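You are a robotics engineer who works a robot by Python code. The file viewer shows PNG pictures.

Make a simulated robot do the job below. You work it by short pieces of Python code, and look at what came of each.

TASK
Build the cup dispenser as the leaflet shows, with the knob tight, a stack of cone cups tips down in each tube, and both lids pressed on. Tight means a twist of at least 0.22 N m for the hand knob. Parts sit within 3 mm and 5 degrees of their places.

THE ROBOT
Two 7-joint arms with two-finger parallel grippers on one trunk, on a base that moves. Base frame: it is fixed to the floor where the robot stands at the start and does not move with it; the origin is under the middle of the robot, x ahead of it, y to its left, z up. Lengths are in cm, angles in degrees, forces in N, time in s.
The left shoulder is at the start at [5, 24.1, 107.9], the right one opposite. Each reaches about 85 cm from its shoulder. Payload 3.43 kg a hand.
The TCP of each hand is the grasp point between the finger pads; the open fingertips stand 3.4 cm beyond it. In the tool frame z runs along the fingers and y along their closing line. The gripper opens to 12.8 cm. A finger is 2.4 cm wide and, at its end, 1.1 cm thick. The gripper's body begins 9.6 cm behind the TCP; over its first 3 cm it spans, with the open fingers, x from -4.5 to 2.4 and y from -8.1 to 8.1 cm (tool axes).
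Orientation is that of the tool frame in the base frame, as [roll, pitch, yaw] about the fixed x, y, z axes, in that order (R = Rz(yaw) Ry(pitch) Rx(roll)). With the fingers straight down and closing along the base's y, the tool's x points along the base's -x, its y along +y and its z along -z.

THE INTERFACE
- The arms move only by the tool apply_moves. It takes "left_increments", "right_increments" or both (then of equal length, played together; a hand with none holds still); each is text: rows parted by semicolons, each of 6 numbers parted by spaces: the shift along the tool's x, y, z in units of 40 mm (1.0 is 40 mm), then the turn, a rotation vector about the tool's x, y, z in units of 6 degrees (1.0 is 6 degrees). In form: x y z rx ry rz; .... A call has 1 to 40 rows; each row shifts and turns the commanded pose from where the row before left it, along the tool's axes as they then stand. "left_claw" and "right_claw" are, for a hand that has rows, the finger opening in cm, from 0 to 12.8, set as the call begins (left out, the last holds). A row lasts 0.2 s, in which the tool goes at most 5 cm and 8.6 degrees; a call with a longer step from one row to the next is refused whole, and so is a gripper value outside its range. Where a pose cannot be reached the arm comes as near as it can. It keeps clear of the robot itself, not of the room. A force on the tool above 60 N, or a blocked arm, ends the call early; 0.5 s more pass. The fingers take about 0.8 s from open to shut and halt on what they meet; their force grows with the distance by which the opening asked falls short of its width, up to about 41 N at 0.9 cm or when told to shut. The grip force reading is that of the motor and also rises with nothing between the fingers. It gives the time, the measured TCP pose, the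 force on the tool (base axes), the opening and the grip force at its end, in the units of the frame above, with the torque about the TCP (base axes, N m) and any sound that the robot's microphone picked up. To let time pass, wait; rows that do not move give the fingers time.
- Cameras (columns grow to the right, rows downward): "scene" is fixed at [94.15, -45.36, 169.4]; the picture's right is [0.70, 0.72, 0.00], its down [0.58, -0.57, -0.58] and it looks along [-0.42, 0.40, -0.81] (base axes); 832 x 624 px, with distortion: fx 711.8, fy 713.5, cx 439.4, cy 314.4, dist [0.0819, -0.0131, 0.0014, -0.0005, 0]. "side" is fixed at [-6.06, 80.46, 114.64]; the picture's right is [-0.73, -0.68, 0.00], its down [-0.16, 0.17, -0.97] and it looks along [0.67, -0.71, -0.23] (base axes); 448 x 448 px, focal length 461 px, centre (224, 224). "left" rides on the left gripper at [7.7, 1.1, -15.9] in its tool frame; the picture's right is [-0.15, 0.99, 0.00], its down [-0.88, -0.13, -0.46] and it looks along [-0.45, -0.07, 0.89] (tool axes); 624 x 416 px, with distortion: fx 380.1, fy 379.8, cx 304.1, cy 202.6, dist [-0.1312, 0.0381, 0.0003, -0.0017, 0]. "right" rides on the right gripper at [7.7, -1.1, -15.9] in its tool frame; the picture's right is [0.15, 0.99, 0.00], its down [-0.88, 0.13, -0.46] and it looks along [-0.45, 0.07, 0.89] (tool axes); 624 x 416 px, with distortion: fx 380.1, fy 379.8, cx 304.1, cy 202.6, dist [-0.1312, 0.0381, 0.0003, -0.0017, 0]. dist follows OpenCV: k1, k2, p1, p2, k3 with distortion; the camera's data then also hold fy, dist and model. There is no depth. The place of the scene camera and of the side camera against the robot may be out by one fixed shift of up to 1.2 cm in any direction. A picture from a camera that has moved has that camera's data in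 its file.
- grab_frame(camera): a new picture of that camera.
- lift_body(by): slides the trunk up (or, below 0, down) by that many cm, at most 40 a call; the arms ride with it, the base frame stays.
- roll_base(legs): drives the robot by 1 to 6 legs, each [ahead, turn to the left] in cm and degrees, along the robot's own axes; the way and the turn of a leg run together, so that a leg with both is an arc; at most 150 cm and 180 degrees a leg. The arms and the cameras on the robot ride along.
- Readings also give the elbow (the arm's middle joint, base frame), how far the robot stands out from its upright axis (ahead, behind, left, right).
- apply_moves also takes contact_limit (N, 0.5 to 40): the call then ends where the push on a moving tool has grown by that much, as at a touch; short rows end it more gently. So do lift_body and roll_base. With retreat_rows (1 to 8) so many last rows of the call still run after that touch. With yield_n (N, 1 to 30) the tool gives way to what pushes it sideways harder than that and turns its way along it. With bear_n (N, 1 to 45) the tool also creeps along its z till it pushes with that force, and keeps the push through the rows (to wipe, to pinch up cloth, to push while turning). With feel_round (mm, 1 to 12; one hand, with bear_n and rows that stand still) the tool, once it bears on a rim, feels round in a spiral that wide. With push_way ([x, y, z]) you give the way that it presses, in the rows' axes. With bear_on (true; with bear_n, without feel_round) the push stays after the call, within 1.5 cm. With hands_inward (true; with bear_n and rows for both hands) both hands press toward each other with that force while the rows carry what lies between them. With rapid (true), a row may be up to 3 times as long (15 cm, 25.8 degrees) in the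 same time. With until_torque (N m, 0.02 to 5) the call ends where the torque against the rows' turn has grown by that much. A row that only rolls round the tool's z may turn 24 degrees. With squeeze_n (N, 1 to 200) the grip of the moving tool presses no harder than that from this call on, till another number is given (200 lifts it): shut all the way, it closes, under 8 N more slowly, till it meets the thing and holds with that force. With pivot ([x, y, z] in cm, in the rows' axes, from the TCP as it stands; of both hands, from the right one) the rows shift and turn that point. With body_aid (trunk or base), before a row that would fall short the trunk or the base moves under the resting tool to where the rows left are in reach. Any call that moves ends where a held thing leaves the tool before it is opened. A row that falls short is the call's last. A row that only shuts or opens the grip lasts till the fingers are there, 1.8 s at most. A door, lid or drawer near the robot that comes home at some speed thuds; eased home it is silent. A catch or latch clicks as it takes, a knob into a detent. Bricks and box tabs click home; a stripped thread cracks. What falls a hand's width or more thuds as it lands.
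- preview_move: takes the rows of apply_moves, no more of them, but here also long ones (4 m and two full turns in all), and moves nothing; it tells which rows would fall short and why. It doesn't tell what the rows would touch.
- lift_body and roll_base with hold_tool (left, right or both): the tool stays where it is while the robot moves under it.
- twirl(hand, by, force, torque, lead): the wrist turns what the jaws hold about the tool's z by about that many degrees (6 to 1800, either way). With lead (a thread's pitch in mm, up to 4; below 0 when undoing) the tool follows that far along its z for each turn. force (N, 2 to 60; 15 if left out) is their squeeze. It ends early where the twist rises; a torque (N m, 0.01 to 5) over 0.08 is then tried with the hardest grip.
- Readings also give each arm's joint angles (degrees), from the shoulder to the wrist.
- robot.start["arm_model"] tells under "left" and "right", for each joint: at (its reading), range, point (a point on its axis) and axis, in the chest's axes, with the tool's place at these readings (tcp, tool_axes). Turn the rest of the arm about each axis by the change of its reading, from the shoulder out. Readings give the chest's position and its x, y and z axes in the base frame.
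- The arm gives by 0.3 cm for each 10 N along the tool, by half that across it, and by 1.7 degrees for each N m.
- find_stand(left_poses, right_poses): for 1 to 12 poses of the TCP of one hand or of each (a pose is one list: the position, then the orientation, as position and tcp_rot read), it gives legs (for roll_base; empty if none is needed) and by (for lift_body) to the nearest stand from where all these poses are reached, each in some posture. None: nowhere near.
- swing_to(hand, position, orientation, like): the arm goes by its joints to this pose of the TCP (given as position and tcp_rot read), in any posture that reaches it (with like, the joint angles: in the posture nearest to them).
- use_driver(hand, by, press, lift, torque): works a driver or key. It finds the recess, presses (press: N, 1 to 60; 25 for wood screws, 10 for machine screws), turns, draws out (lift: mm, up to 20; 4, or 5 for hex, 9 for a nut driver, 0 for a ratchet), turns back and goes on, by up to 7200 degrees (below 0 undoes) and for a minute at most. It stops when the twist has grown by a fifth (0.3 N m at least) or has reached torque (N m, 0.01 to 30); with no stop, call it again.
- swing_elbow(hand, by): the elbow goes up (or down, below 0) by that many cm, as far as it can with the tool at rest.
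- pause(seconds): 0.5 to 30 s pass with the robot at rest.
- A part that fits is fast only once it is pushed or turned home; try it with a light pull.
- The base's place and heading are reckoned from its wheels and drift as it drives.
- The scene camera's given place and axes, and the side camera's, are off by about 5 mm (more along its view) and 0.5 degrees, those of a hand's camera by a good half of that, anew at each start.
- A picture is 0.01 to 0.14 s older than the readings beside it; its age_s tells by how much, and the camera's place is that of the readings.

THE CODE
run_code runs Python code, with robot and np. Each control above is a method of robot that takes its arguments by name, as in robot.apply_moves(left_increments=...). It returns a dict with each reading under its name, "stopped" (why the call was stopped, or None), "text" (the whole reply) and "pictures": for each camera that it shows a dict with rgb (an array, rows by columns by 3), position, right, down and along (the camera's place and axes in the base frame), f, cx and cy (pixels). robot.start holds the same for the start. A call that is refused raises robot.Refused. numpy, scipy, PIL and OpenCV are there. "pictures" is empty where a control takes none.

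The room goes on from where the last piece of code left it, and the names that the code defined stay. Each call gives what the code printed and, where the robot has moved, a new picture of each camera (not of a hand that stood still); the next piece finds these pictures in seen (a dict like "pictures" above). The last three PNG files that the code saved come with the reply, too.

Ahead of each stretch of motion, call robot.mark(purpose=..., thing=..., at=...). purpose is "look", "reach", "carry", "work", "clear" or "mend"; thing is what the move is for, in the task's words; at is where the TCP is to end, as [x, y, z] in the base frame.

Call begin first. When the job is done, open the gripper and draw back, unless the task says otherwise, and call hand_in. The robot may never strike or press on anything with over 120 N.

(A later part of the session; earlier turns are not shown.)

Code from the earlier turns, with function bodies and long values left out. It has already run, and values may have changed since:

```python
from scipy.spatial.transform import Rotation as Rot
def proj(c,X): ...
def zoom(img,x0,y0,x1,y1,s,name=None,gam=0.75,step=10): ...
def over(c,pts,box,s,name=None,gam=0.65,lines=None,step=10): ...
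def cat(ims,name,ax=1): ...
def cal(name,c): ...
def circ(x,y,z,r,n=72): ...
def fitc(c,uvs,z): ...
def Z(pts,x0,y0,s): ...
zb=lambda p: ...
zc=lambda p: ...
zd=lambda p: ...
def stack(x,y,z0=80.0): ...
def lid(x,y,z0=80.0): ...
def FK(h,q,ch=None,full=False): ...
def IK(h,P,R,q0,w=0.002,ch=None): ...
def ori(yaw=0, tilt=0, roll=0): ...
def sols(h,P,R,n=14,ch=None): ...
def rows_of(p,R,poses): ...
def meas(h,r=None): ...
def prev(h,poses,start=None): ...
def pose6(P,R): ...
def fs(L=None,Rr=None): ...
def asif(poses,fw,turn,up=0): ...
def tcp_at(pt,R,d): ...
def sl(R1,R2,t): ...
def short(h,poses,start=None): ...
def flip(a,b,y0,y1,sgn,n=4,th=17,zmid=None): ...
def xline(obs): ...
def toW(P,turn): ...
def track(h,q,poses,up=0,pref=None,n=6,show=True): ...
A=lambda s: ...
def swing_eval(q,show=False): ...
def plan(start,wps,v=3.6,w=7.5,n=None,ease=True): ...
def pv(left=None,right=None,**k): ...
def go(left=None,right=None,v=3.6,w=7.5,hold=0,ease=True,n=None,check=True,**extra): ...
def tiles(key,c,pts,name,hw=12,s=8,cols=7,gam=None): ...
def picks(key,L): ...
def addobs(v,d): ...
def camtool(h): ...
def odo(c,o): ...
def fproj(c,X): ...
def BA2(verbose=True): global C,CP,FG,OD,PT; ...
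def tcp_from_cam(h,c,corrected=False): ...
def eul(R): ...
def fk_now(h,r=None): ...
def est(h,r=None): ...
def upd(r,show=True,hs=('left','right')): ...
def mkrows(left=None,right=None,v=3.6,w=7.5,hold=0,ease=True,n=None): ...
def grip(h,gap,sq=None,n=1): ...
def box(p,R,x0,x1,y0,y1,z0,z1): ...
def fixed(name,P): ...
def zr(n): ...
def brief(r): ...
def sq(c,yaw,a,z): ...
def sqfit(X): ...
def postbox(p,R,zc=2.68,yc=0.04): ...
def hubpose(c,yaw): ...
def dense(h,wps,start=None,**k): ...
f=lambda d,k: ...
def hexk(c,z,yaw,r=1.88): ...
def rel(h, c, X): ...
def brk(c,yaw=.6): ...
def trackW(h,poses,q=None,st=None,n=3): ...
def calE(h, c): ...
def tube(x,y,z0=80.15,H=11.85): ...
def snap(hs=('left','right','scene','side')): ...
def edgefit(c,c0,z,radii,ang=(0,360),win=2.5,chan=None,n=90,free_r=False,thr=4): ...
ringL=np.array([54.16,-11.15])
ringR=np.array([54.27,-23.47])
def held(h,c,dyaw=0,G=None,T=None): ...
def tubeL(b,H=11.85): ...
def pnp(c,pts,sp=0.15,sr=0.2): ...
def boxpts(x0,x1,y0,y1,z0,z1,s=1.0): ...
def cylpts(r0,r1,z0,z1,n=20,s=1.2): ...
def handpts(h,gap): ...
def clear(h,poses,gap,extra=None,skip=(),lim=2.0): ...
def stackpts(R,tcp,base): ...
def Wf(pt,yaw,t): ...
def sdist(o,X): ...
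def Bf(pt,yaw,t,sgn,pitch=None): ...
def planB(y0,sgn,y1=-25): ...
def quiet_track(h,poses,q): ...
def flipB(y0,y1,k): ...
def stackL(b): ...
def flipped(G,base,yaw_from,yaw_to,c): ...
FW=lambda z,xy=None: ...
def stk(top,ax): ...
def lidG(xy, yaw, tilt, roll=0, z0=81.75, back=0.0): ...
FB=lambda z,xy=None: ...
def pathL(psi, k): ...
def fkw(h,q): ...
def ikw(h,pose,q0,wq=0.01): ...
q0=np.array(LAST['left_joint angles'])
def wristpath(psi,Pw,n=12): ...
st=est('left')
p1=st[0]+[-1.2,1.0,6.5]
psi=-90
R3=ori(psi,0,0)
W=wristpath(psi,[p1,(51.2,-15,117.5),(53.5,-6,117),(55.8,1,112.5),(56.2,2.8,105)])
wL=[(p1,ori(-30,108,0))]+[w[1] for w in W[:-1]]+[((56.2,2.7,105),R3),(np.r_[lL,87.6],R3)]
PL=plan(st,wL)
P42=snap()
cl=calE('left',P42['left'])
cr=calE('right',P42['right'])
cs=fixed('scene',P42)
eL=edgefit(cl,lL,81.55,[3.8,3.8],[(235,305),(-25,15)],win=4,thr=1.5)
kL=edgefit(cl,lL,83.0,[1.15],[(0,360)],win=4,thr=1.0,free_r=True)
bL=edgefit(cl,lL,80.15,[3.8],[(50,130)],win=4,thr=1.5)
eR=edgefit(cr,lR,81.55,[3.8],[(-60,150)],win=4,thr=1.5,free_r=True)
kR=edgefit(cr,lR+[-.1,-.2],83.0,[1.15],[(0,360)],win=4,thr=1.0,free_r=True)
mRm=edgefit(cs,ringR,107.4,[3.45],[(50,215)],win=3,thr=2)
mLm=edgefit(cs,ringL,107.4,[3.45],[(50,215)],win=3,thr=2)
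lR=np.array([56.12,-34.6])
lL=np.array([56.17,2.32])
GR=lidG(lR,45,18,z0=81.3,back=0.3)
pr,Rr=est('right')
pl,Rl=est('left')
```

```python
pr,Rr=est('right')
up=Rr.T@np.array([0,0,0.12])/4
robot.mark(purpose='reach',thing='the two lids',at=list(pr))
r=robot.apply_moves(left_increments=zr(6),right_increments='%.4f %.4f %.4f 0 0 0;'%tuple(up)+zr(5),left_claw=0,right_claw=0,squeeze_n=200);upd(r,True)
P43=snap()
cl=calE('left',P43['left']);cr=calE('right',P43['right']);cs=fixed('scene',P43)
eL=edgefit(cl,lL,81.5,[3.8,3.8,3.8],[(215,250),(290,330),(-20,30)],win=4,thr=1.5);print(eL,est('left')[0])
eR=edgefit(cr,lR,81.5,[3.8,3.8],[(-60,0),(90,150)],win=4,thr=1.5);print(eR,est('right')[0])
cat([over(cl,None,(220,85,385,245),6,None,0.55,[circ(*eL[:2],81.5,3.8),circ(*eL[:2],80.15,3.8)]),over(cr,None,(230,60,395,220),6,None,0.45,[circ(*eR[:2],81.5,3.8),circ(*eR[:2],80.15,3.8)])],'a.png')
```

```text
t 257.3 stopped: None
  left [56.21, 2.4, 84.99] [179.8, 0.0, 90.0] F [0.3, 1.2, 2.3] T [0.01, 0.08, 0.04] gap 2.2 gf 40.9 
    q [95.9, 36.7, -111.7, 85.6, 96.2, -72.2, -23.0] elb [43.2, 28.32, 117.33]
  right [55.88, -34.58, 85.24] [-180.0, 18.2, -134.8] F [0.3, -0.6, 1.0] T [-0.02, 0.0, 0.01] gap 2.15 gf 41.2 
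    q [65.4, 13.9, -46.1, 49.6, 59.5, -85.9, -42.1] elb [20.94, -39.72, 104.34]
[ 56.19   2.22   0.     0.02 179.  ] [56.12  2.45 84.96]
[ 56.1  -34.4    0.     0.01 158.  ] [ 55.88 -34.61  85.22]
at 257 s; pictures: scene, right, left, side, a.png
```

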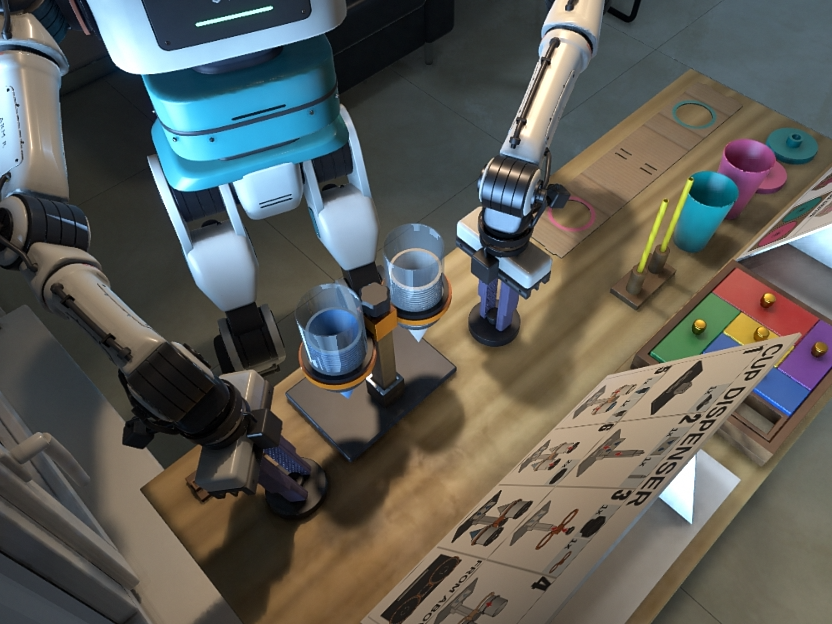

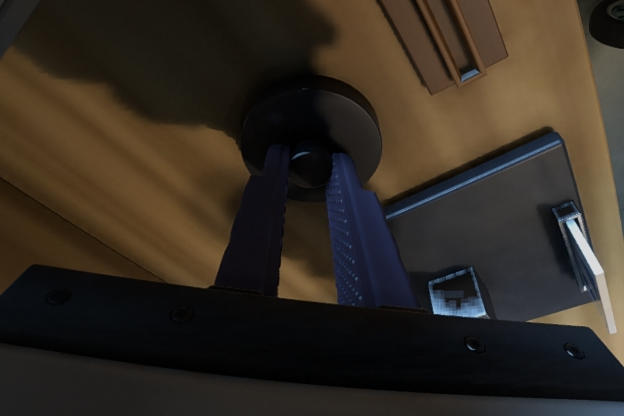

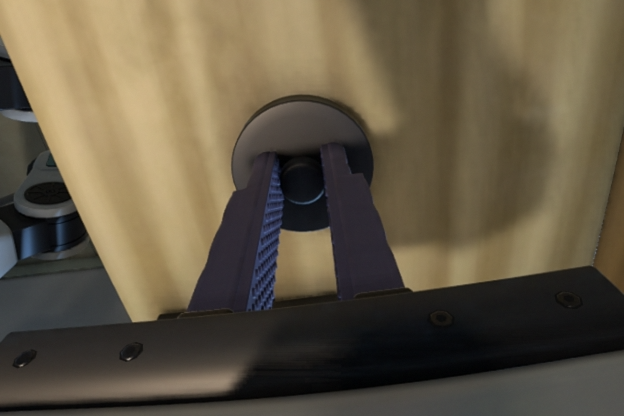

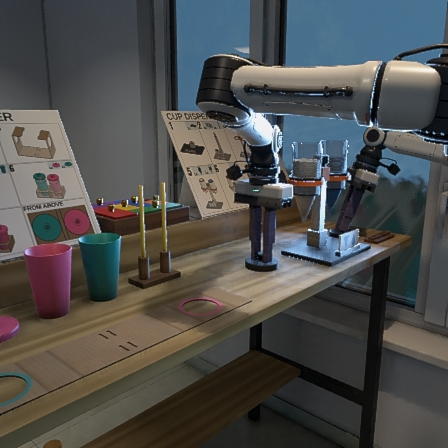

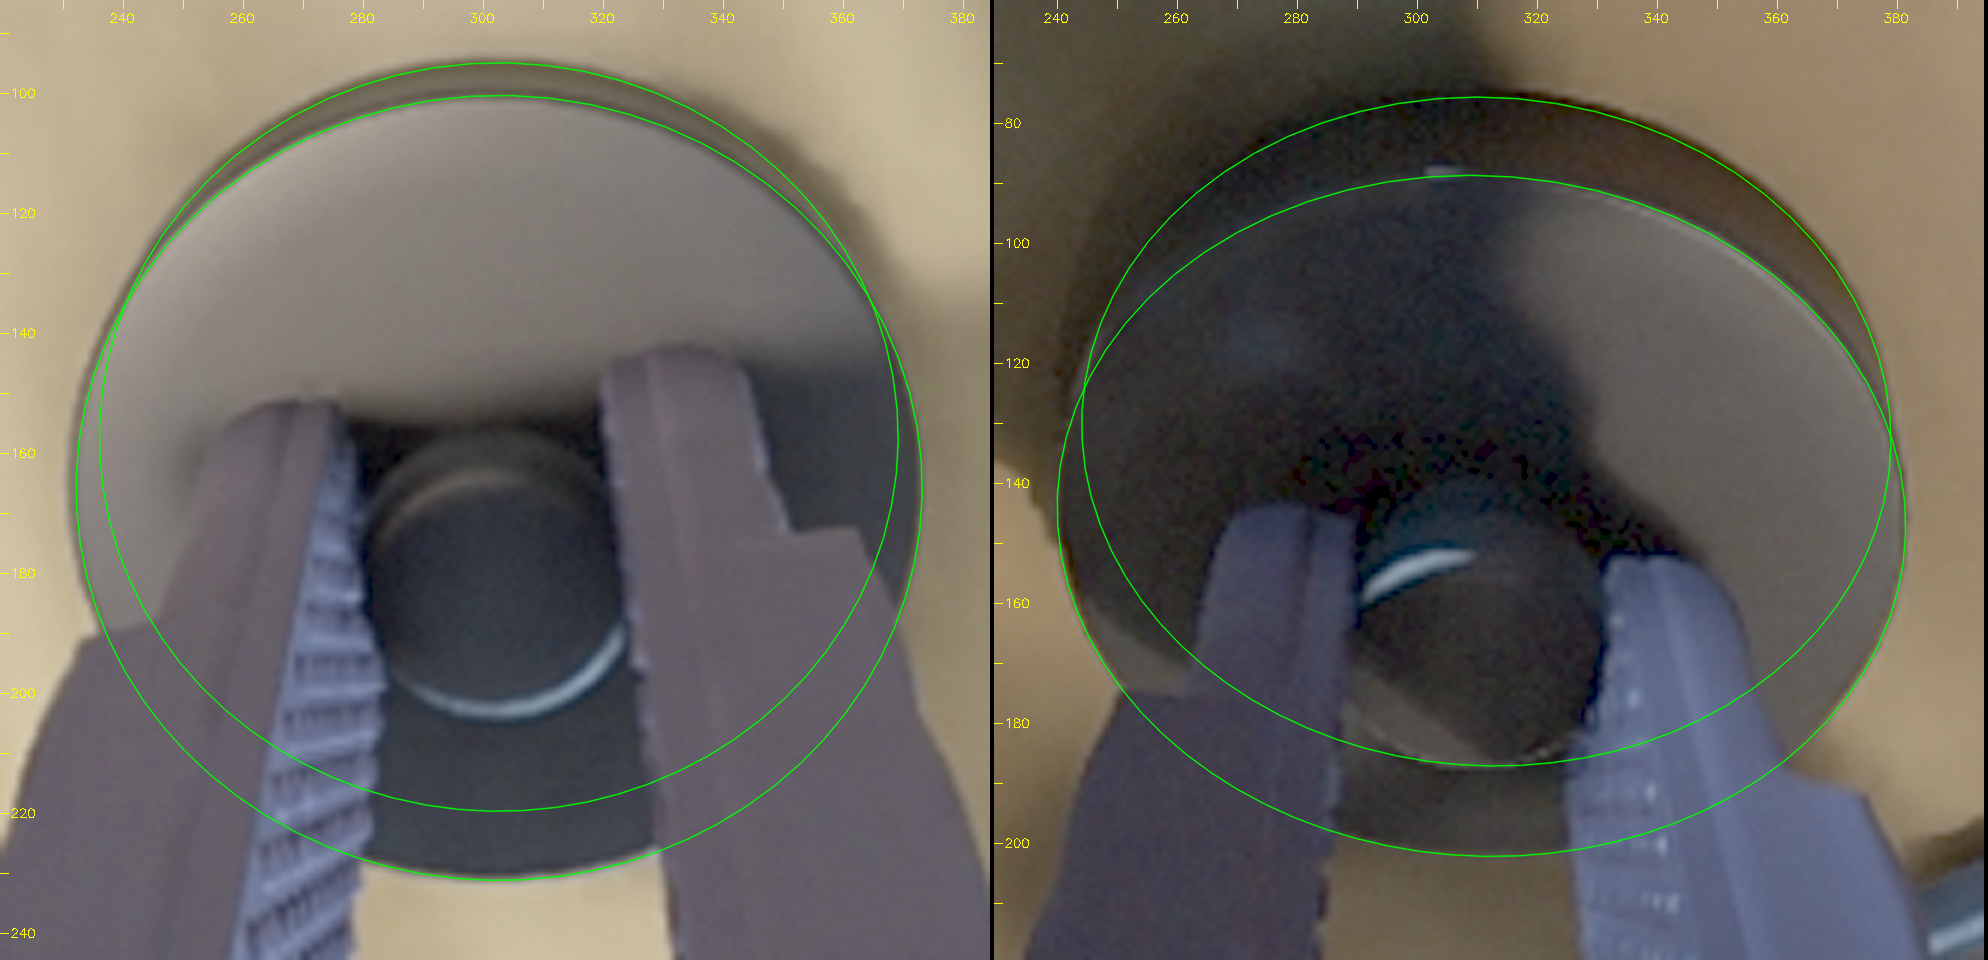

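```python
GRl=est('right');GLl=est('left')
lidT={'right':GRl[1].T@(np.r_[eR[:2],80.15]-GRl[0]),'left':GLl[1].T@(np.r_[eL[:2],80.15]-GLl[0])}
lidA={'right':GRl[1].T@np.array([0,0,1.]),'left':GLl[1].T@np.array([0,0,1.])}
print(lidT,lidA)
G0={'right':GRl[1],'left':GLl[1]}
def LP(h,c,dyaw=0):
    R=Rot.from_euler('z',dyaw,degrees=True).as_matrix()@G0[h];return (np.array(c,float)-R@lidT[h],R)
def lidpts(h):
    X=cylpts(3.8,3.8,0,1.4);return lidT[h]+X@G0[h]
mR=np.array([54.34,-23.49]);mL=np.array([54.15,-11.24])
for dy in (0,-15,-30):
    wR=[LP('right',(56.1,-34.6,90)),LP('right',(56.0,-34.0,104),dy*.3),LP('right',(55.3,-30,110.3),dy*.7),LP('right',(54.4,-24.2,110.2),dy),LP('right',(*mR,108.4),dy)]
    full=wR+[LP('right',(*mR,106),dy)]
    print(dy,dense('right',full));PL=plan(GRl,wR);clear('right',PL,2.2,extra=lidpts('right'),skip=('white','blue','lidR','lidRk','table'),lim=3);trackW('right',plan(GRl,full),n=4)
wL=[LP('left',(56.2,2.3,90)),LP('left',(56.1,1.8,104)),LP('left',(55.5,-3,110.3)),LP('left',(54.3,-10.5,110.2)),LP('left',(*mL,108.4))]
print(dense('left',wL+[LP('left',(*mL,106))]));trackW('left',plan(GLl,wL),n=4)
```

```text
{'right': array([ 1.3 , -0.01,  4.91]), 'left': array([-0.24,  0.05,  4.81])} {'right': array([-0.31, -0.  , -0.95]), 'left': array([-0.,  0., -1.])}
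0 14 rows: every row is in reach
   close: [((1.02, 13), ('held', 'tubeR')), ((2.47, 13), ('fing', 'tubeR')), ((2.84, 6), ('held', 'ringR')), ((2.85, 0), ('held', 'holder'))]
   0 q [ 66.  14. -46.  50.  60. -87. -41.] elb [ 21. -40. 105.] wr [ 51. -40. 109.] err 0.0
   4 q [ 79.  14. -44.  51.  63. -99. -38.] elb [ 23. -40. 111.] wr [ 51. -40. 122.] err 0.0
   8 q [  97.    7.  -44.   37.   66. -108.  -38.] elb [ 24. -37. 121.] wr [ 50. -38. 135.] err 0.0
   12 q [  92.    5.  -46.   54.   70. -109.  -21.] elb [ 25. -36. 118.] wr [ 49. -29. 135.] err 0.0
   13 q [  90.    6.  -47.   56.   70. -108.  -20.] elb [ 25. -36. 117.] wr [ 49. -29. 133.] err 0.0
   elbow y range -40.5 -35.3
-15 14 rows: every row is in reach
   close: [((1.02, 13), ('held', 'tubeR')), ((2.47, 13), ('fing', 'tubeR')), ((2.81, 6), ('held', 'ringR')), ((2.85, 0), ('held', 'holder'))]
   0 q [ 66.  14. -46.  50.  60. -87. -41.] elb [ 21. -40. 105.] wr [ 51. -40. 109.] err 0.0
   4 q [ 79.  14. -44.  51.  63. -99. -37.] elb [ 23. -40. 111.] wr [ 51. -40. 122.] err 0.0
   8 q [  95.    8.  -44.   42.   65. -108.  -29.] elb [ 24. -38. 120.] wr [ 50. -37. 135.] err 0.0
   12 q [  91.    5.  -46.   60.   66. -109.   -4.] elb [ 25. -36. 117.] wr [ 48. -27. 135.] err 0.0
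   13 q [  89.    6.  -47.   61.   67. -108.   -3.] elb [ 25. -37. 116.] wr [ 48. -27. 133.] err 0.0
   elbow y range -40.5 -35.7
-30 14 rows: every row is in reach
   close: [((1.02, 13), ('held', 'tubeR')), ((2.47, 13), ('fing', 'tubeR')), ((2.79, 6), ('held', 'ringR')), ((2.85, 0), ('held', 'holder'))]
   0 q [ 66.  14. -46.  50.  60. -87. -41.] elb [ 21. -40. 105.] wr [ 51. -40. 109.] err 0.0
   4 q [ 79.  14. -44.  51.  63. -99. -36.] elb [ 23. -40. 111.] wr [ 51. -40. 122.] err 0.0
   8 q [  94.    9.  -44.   46.   64. -108.  -20.] elb [ 24. -38. 119.] wr [ 49. -37. 135.] err 0.0
   12 q [  90.    5.  -47.   63.   62. -110.   13.] elb [ 25. -36. 117.] wr [ 47. -25. 135.] err 0.0
   13 q [  89.    6.  -48.   64.   63. -109.   13.] elb [ 25. -37. 116.] wr [ 47. -25. 133.] err 0.0
   elbow y range -40.5 -35.5
15 rows: every row is in reach
   0 q [  97.   37. -111.   86.   97.  -74.  -23.] elb [ 43.  28. 118.] wr [ 56.   2. 110.] err 0.0
   4 q [ 109.   38. -106.   86.  105.  -87.  -25.] elb [ 42.  29. 123.] wr [ 56.   3. 123.] err 0.0
   8 q [ 120.   30. -102.   72.  114. -102.  -28.] elb [ 40.  25. 129.] wr [ 56.   1. 136.] err 0.0
   12 q [ 120.    9. -102.   52.  117. -103.  -27.] elb [ 39.  14. 130.] wr [ 54. -11. 138.] err 0.0
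   13 q [ 119.    9. -102.   54.  117. -101.  -26.] elb [ 40.  14. 130.] wr [ 54. -11. 137.] err 0.0
   elbow y range 14.4 29.0
at 257 s; pictures: scene, side
```

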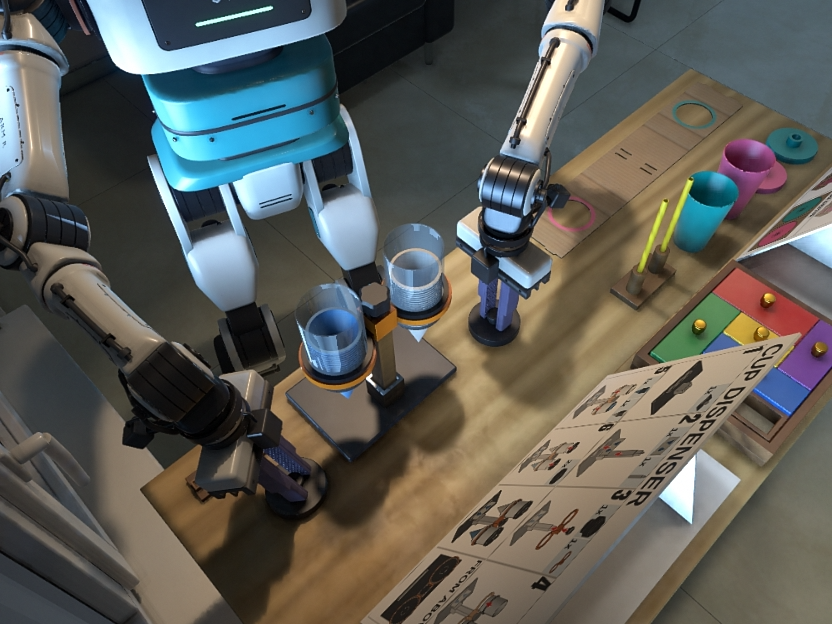

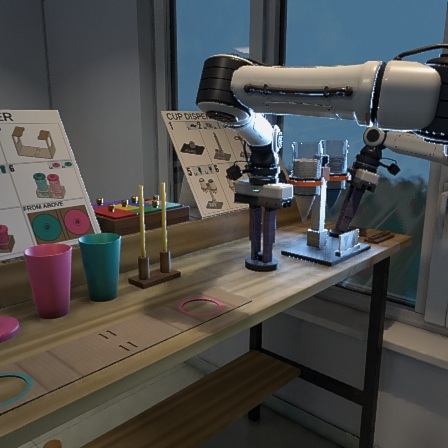

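```python
wR=[LP('right',(56.1,-34.6,90)),LP('right',(56.0,-34.2,104)),LP('right',(55.3,-30.2,110.2)),LP('right',(54.45,-24.4,110.0)),LP('right',(*mR,108.4))]
wL=[LP('left',(56.2,2.3,90)),LP('left',(56.1,2.0,104)),LP('left',(55.8,0.8,110.0))]
robot.mark(purpose='carry',thing='the two lids',at=list(wR[-1][0]))
r=go(left=wL,right=wR,v=3.0)
P44=snap()
def lidnow(h):
    p,R=est(h);return p+R@lidT[h],R@lidA[h]
def lidlines(b,a):
    u=np.cross(a,[0,1,0]);u/=np.linalg.norm(u);v=np.cross(a,u);t=np.linspace(0,2*np.pi,73)
    cc=lambda s,r:b+a*s+r*(np.outer(np.cos(t),u)+np.outer(np.sin(t),v))
    return [cc(0,3.8),cc(1.35,3.8)]
print(lidnow('right'),lidnow('left'))
```

```text
t 261.0 stopped: None
  left [56.02, 1.03, 114.69] [179.8, 0.0, 90.0] F [-0.1, 0.2, 0.3] T [-0.04, -0.01, 0.02] gap 2.2 gf 41.0 
    q [121.3, 29.1, -99.6, 68.9, 113.3, -105.1, -29.5] elb [40.21, 25.24, 129.73]
  right [54.39, -23.79, 113.41] [-180.0, 18.1, -134.8] F [0.0, 0.0, -0.6] T [-0.05, 0.02, 0.0] gap 2.16 gf 41.2 
    q [95.0, 4.5, -47.9, 50.8, 72.1, -108.5, -21.5] elb [25.09, -35.77, 119.44]
(array([ 54.57, -23.55, 108.35]), array([0., 0., 1.])) (array([ 56.01,   0.84, 109.81]), array([-0., -0.,  1.]))
at 261 s; pictures: scene, right, left, side
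```

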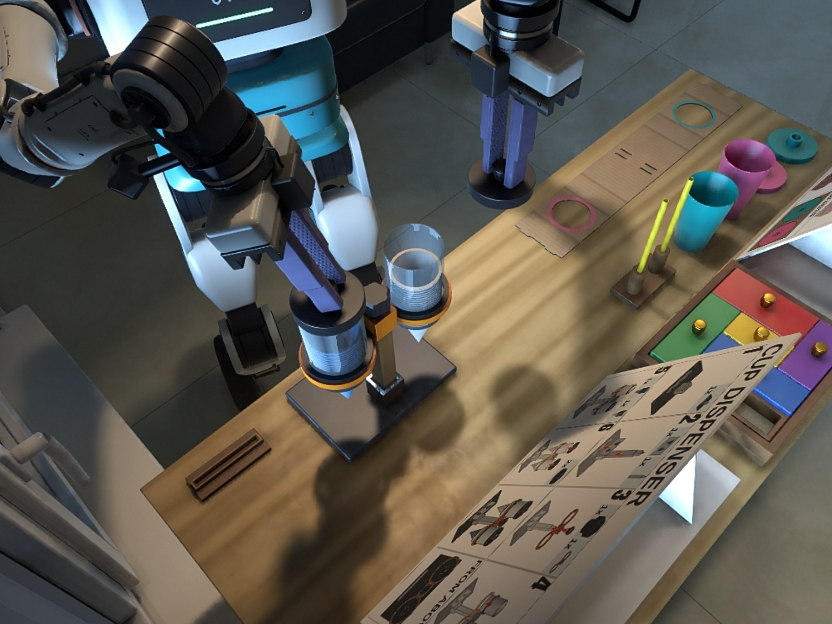

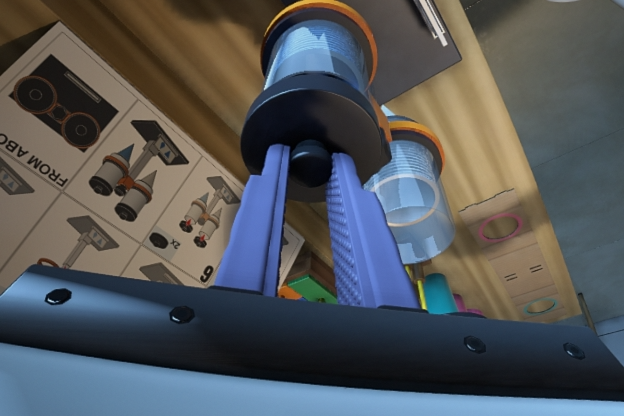

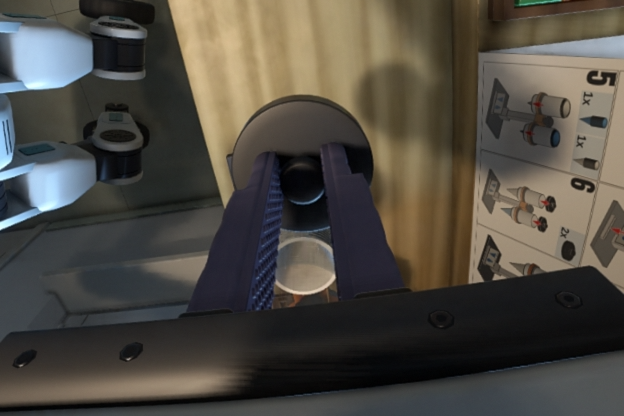

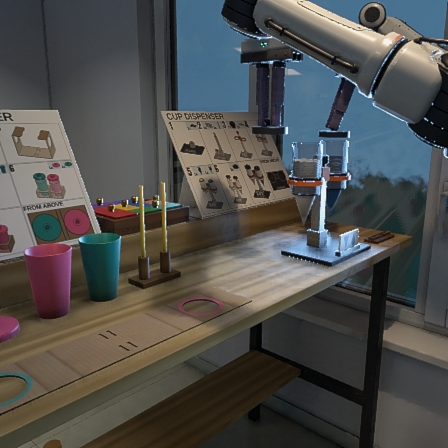

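```python
cs=fixed('scene',P44);cd=fixed('side',P44);cr=calE('right',P44['right'])
b,a=lidnow('right')
L=lidlines(b,a)+[circ(*mR,107.4,3.45),circ(*mR,99.5,3.45)]
u=proj(cs,np.array([[*mR,106]]))[0].astype(int);bx=(u[0]-55,u[1]-60,u[0]+55,u[1]+75)
cat([over(cs,None,bx,7,None,0.6,L),over(cs,None,bx,7,None,0.6,None)],'a.png')
cat([over(cr,None,(230,0,400,215),5,None,0.55,L),over(cr,None,(230,0,400,215),5,None,0.55,None)],'b.png')
cat([over(cd,None,(310,120,365,190),14,None,0.7,L),over(cd,None,(310,120,365,190),14,None,0.7,None)],'c.png')
print(edgefit(cs,b,b[2]+1.35,[3.8],[(170,280)],win=3,thr=2),edgefit(cs,b,b[2],[3.8],[(-100,40)],win=3,thr=2))
```

```text
[ 54.37 -23.42   0.     0.01  69.  ] [ 54.55 -23.53   0.     0.02  88.  ]
at 261 s; pictures: a.png, b.png, c.png
```

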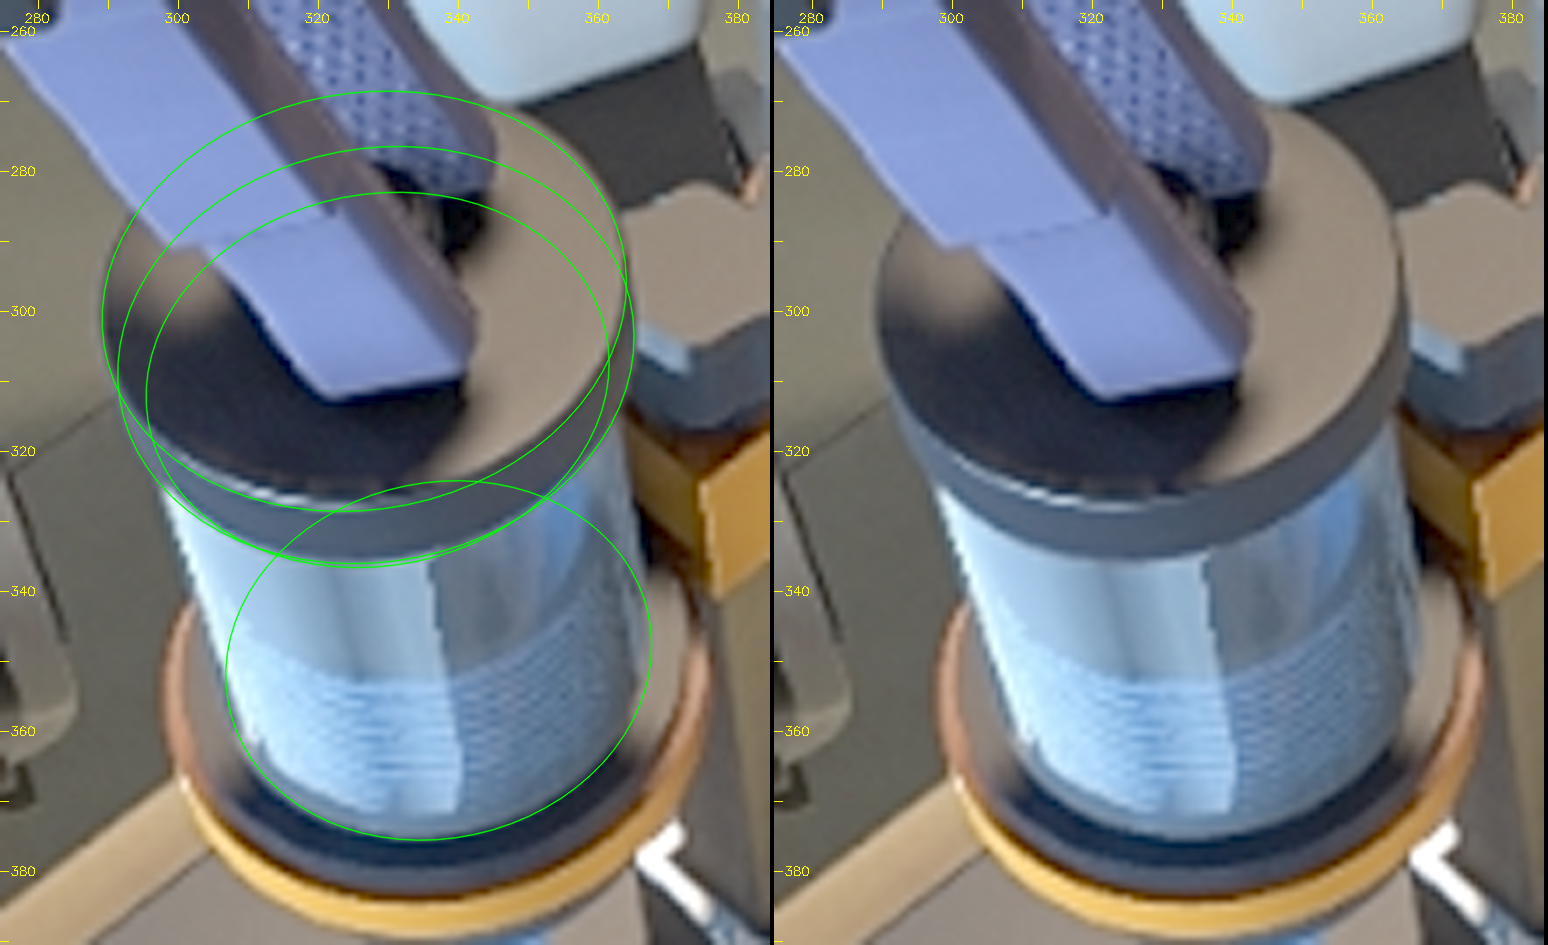

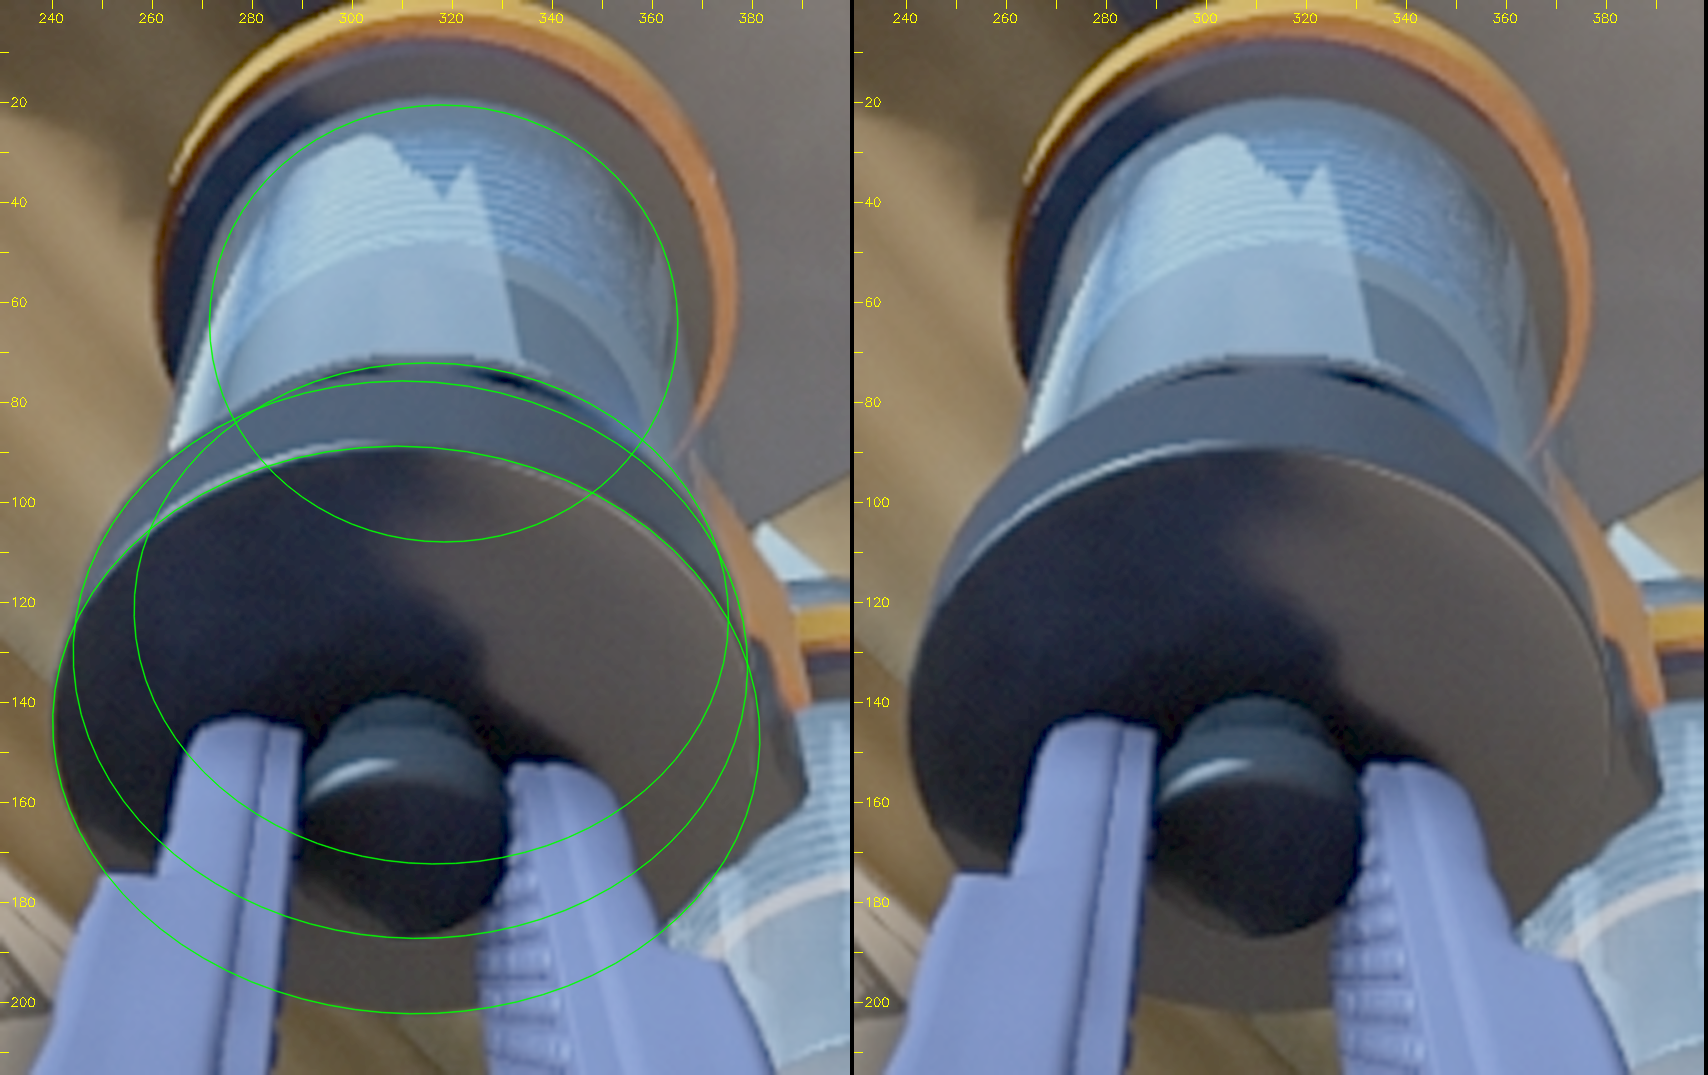

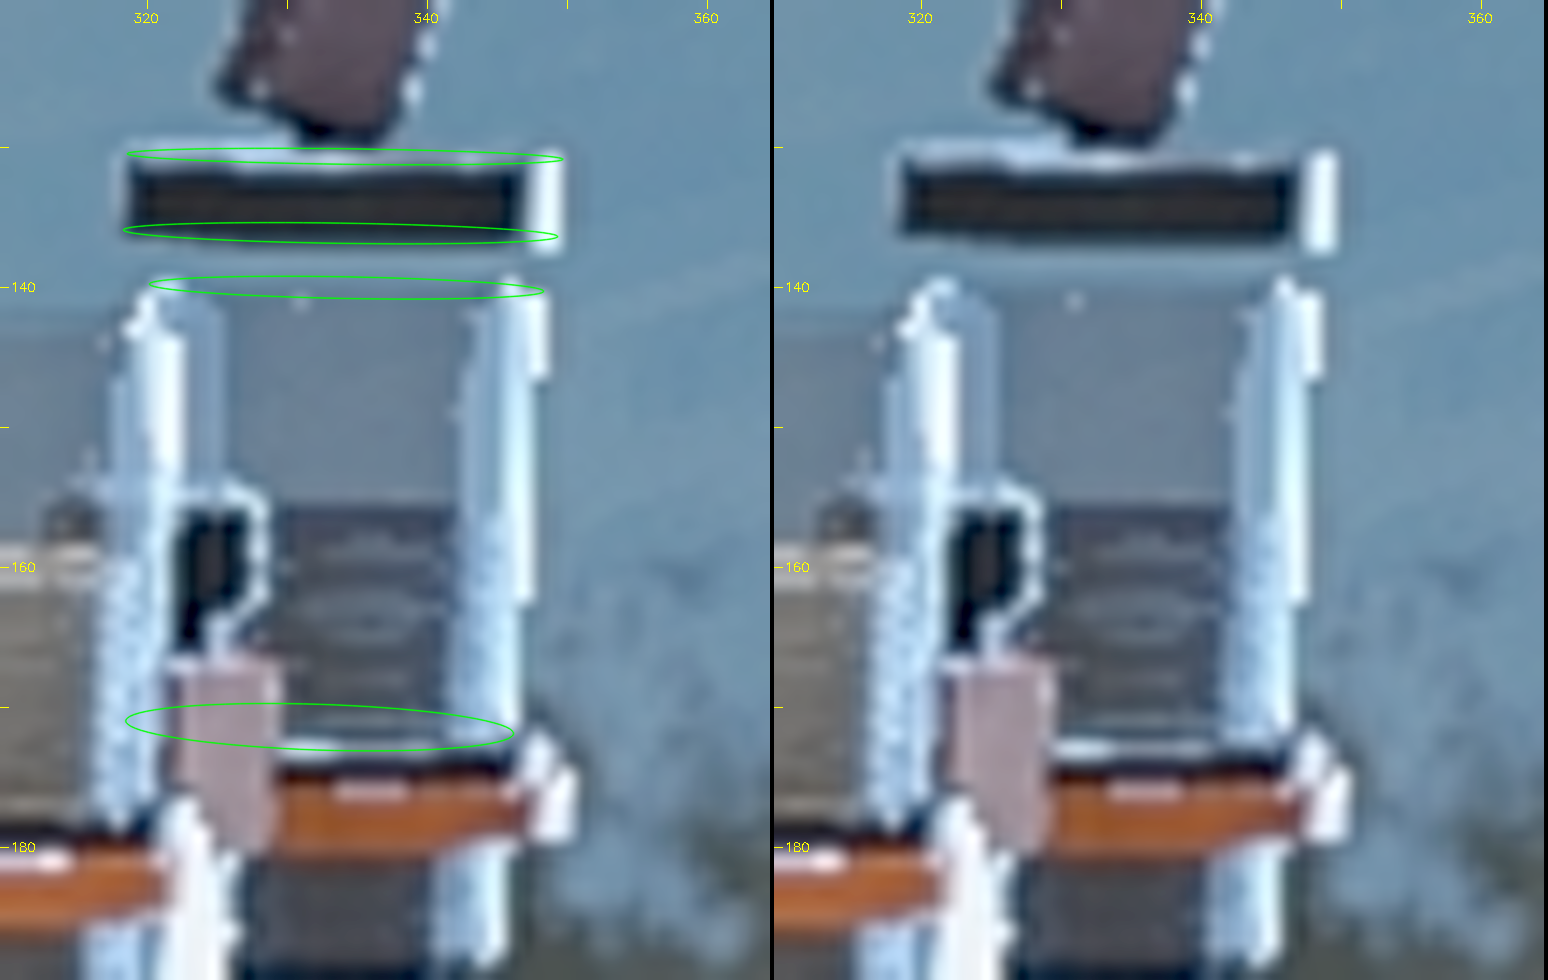

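```python
p,R=est('right');d=np.array([-0.22,-0.03,0])
robot.mark(purpose='carry',thing='lid for the right tube',at=list(p+d+[0,0,-2.1]))
r=go(right=[(p+d+[0,0,-0.4],R),(p+d+[0,0,-1.0],R),(p+d+[0,0,-2.5],R)],v=0.3,contact_limit=5)
print(lidnow('right'));print([l for l in r['text'].split('\n') if 'sound' in l.lower() or 'heard' in l.lower()])
```

```text
t 263.6 stopped: stopped in row 11 (right hand): the force on the tool changed by as much as was asked; the commanded pose now lies on the row's line, as far along as the tool got
  right [54.13, -23.72, 111.49] [-180.0, 18.2, -134.8] F [-0.4, 0.4, 0.4] T [-0.01, -0.04, -0.02] gap 2.16 gf 40.8 
    q [91.5, 6.2, -47.9, 55.7, 71.7, -107.8, -19.9] elb [24.74, -36.53, 117.66]
(array([ 54.3 , -23.58, 106.33]), array([-0., -0.,  1.]))
['heard: snap']
at 264 s; pictures: scene, right, side
```

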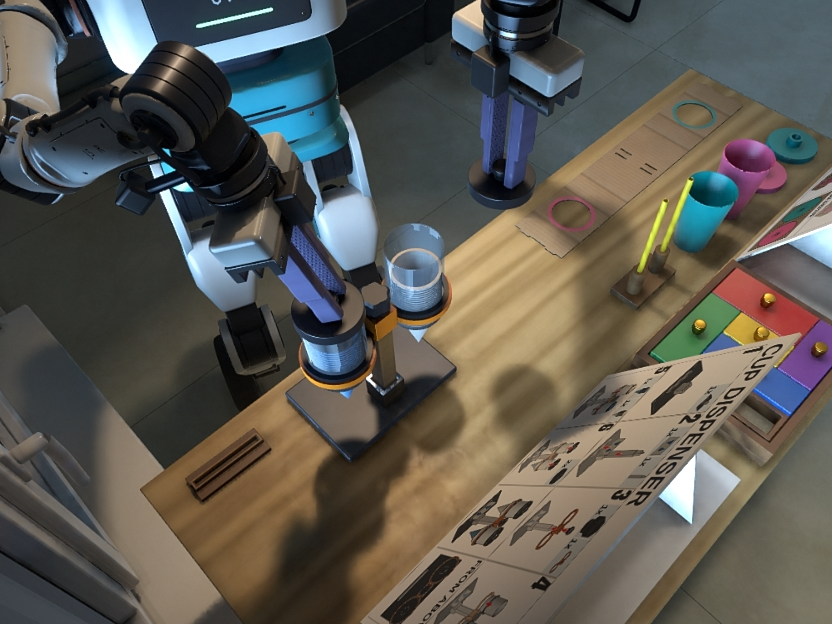

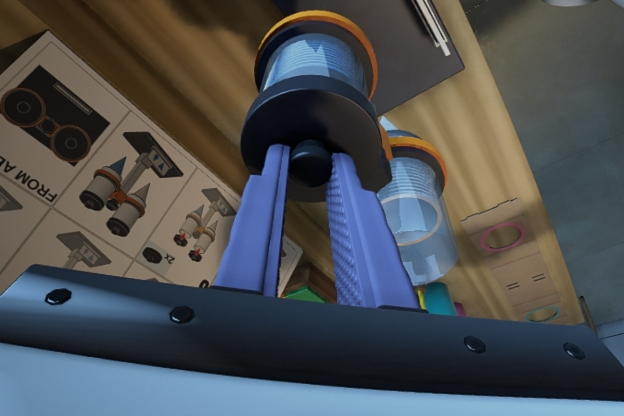

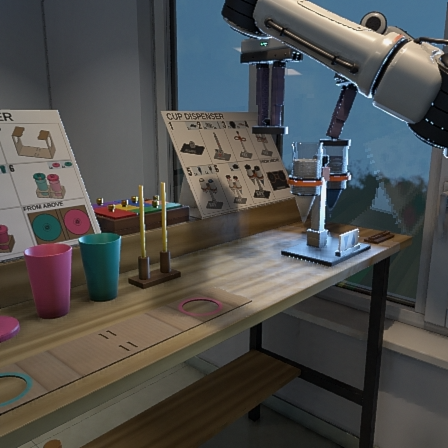

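```python
P45=snap();p,R=est('right')
robot.mark(purpose='work',thing='lid on the right tube (light pull)',at=list(p+[0,0,0.35]))
r=go(right=[(p+[0,0,0.35],R)],v=0.12,hold=2,ease=False,contact_limit=3)
print(lidnow('right'));print([l for l in r['text'].split('\n') if 'heard' in l.lower() or 'mean' in l])
P46=snap()
cat([zoom(P[k]['rgb'],*bx_,s_,None,0.6) for P in (P45,P46) for k,bx_,s_ in [('right',(240,0,400,130),5)]],'a.png')
cat([zoom(P['side']['rgb'],310,125,365,195,12,None,0.7) for P in (P45,P46)],'b.png')
cat([zoom(P['scene']['rgb'],280,270,390,410,7,None,0.7) for P in (P45,P46)],'c.png')
```

```text
t 264.8 stopped: None
  right [54.02, -23.83, 111.8] [179.9, 18.2, -134.8] F [-0.1, -0.3, -1.3] T [0.0, 0.03, 0.0] gap 2.16 gf 40.7 
    q [92.4, 6.8, -49.9, 55.4, 73.7, -106.9, -19.7] elb [24.66, -36.57, 118.21]
(array([ 54.3 , -23.62, 106.72]), array([ 0., -0.,  1.]))
['left_mean force: [-0.34, -0.14, -0.32]', 'right_mean force: [-0.62, 0.3, -1.41]']
at 265 s; pictures: scene, right, side, a.png, b.png, c.png
```

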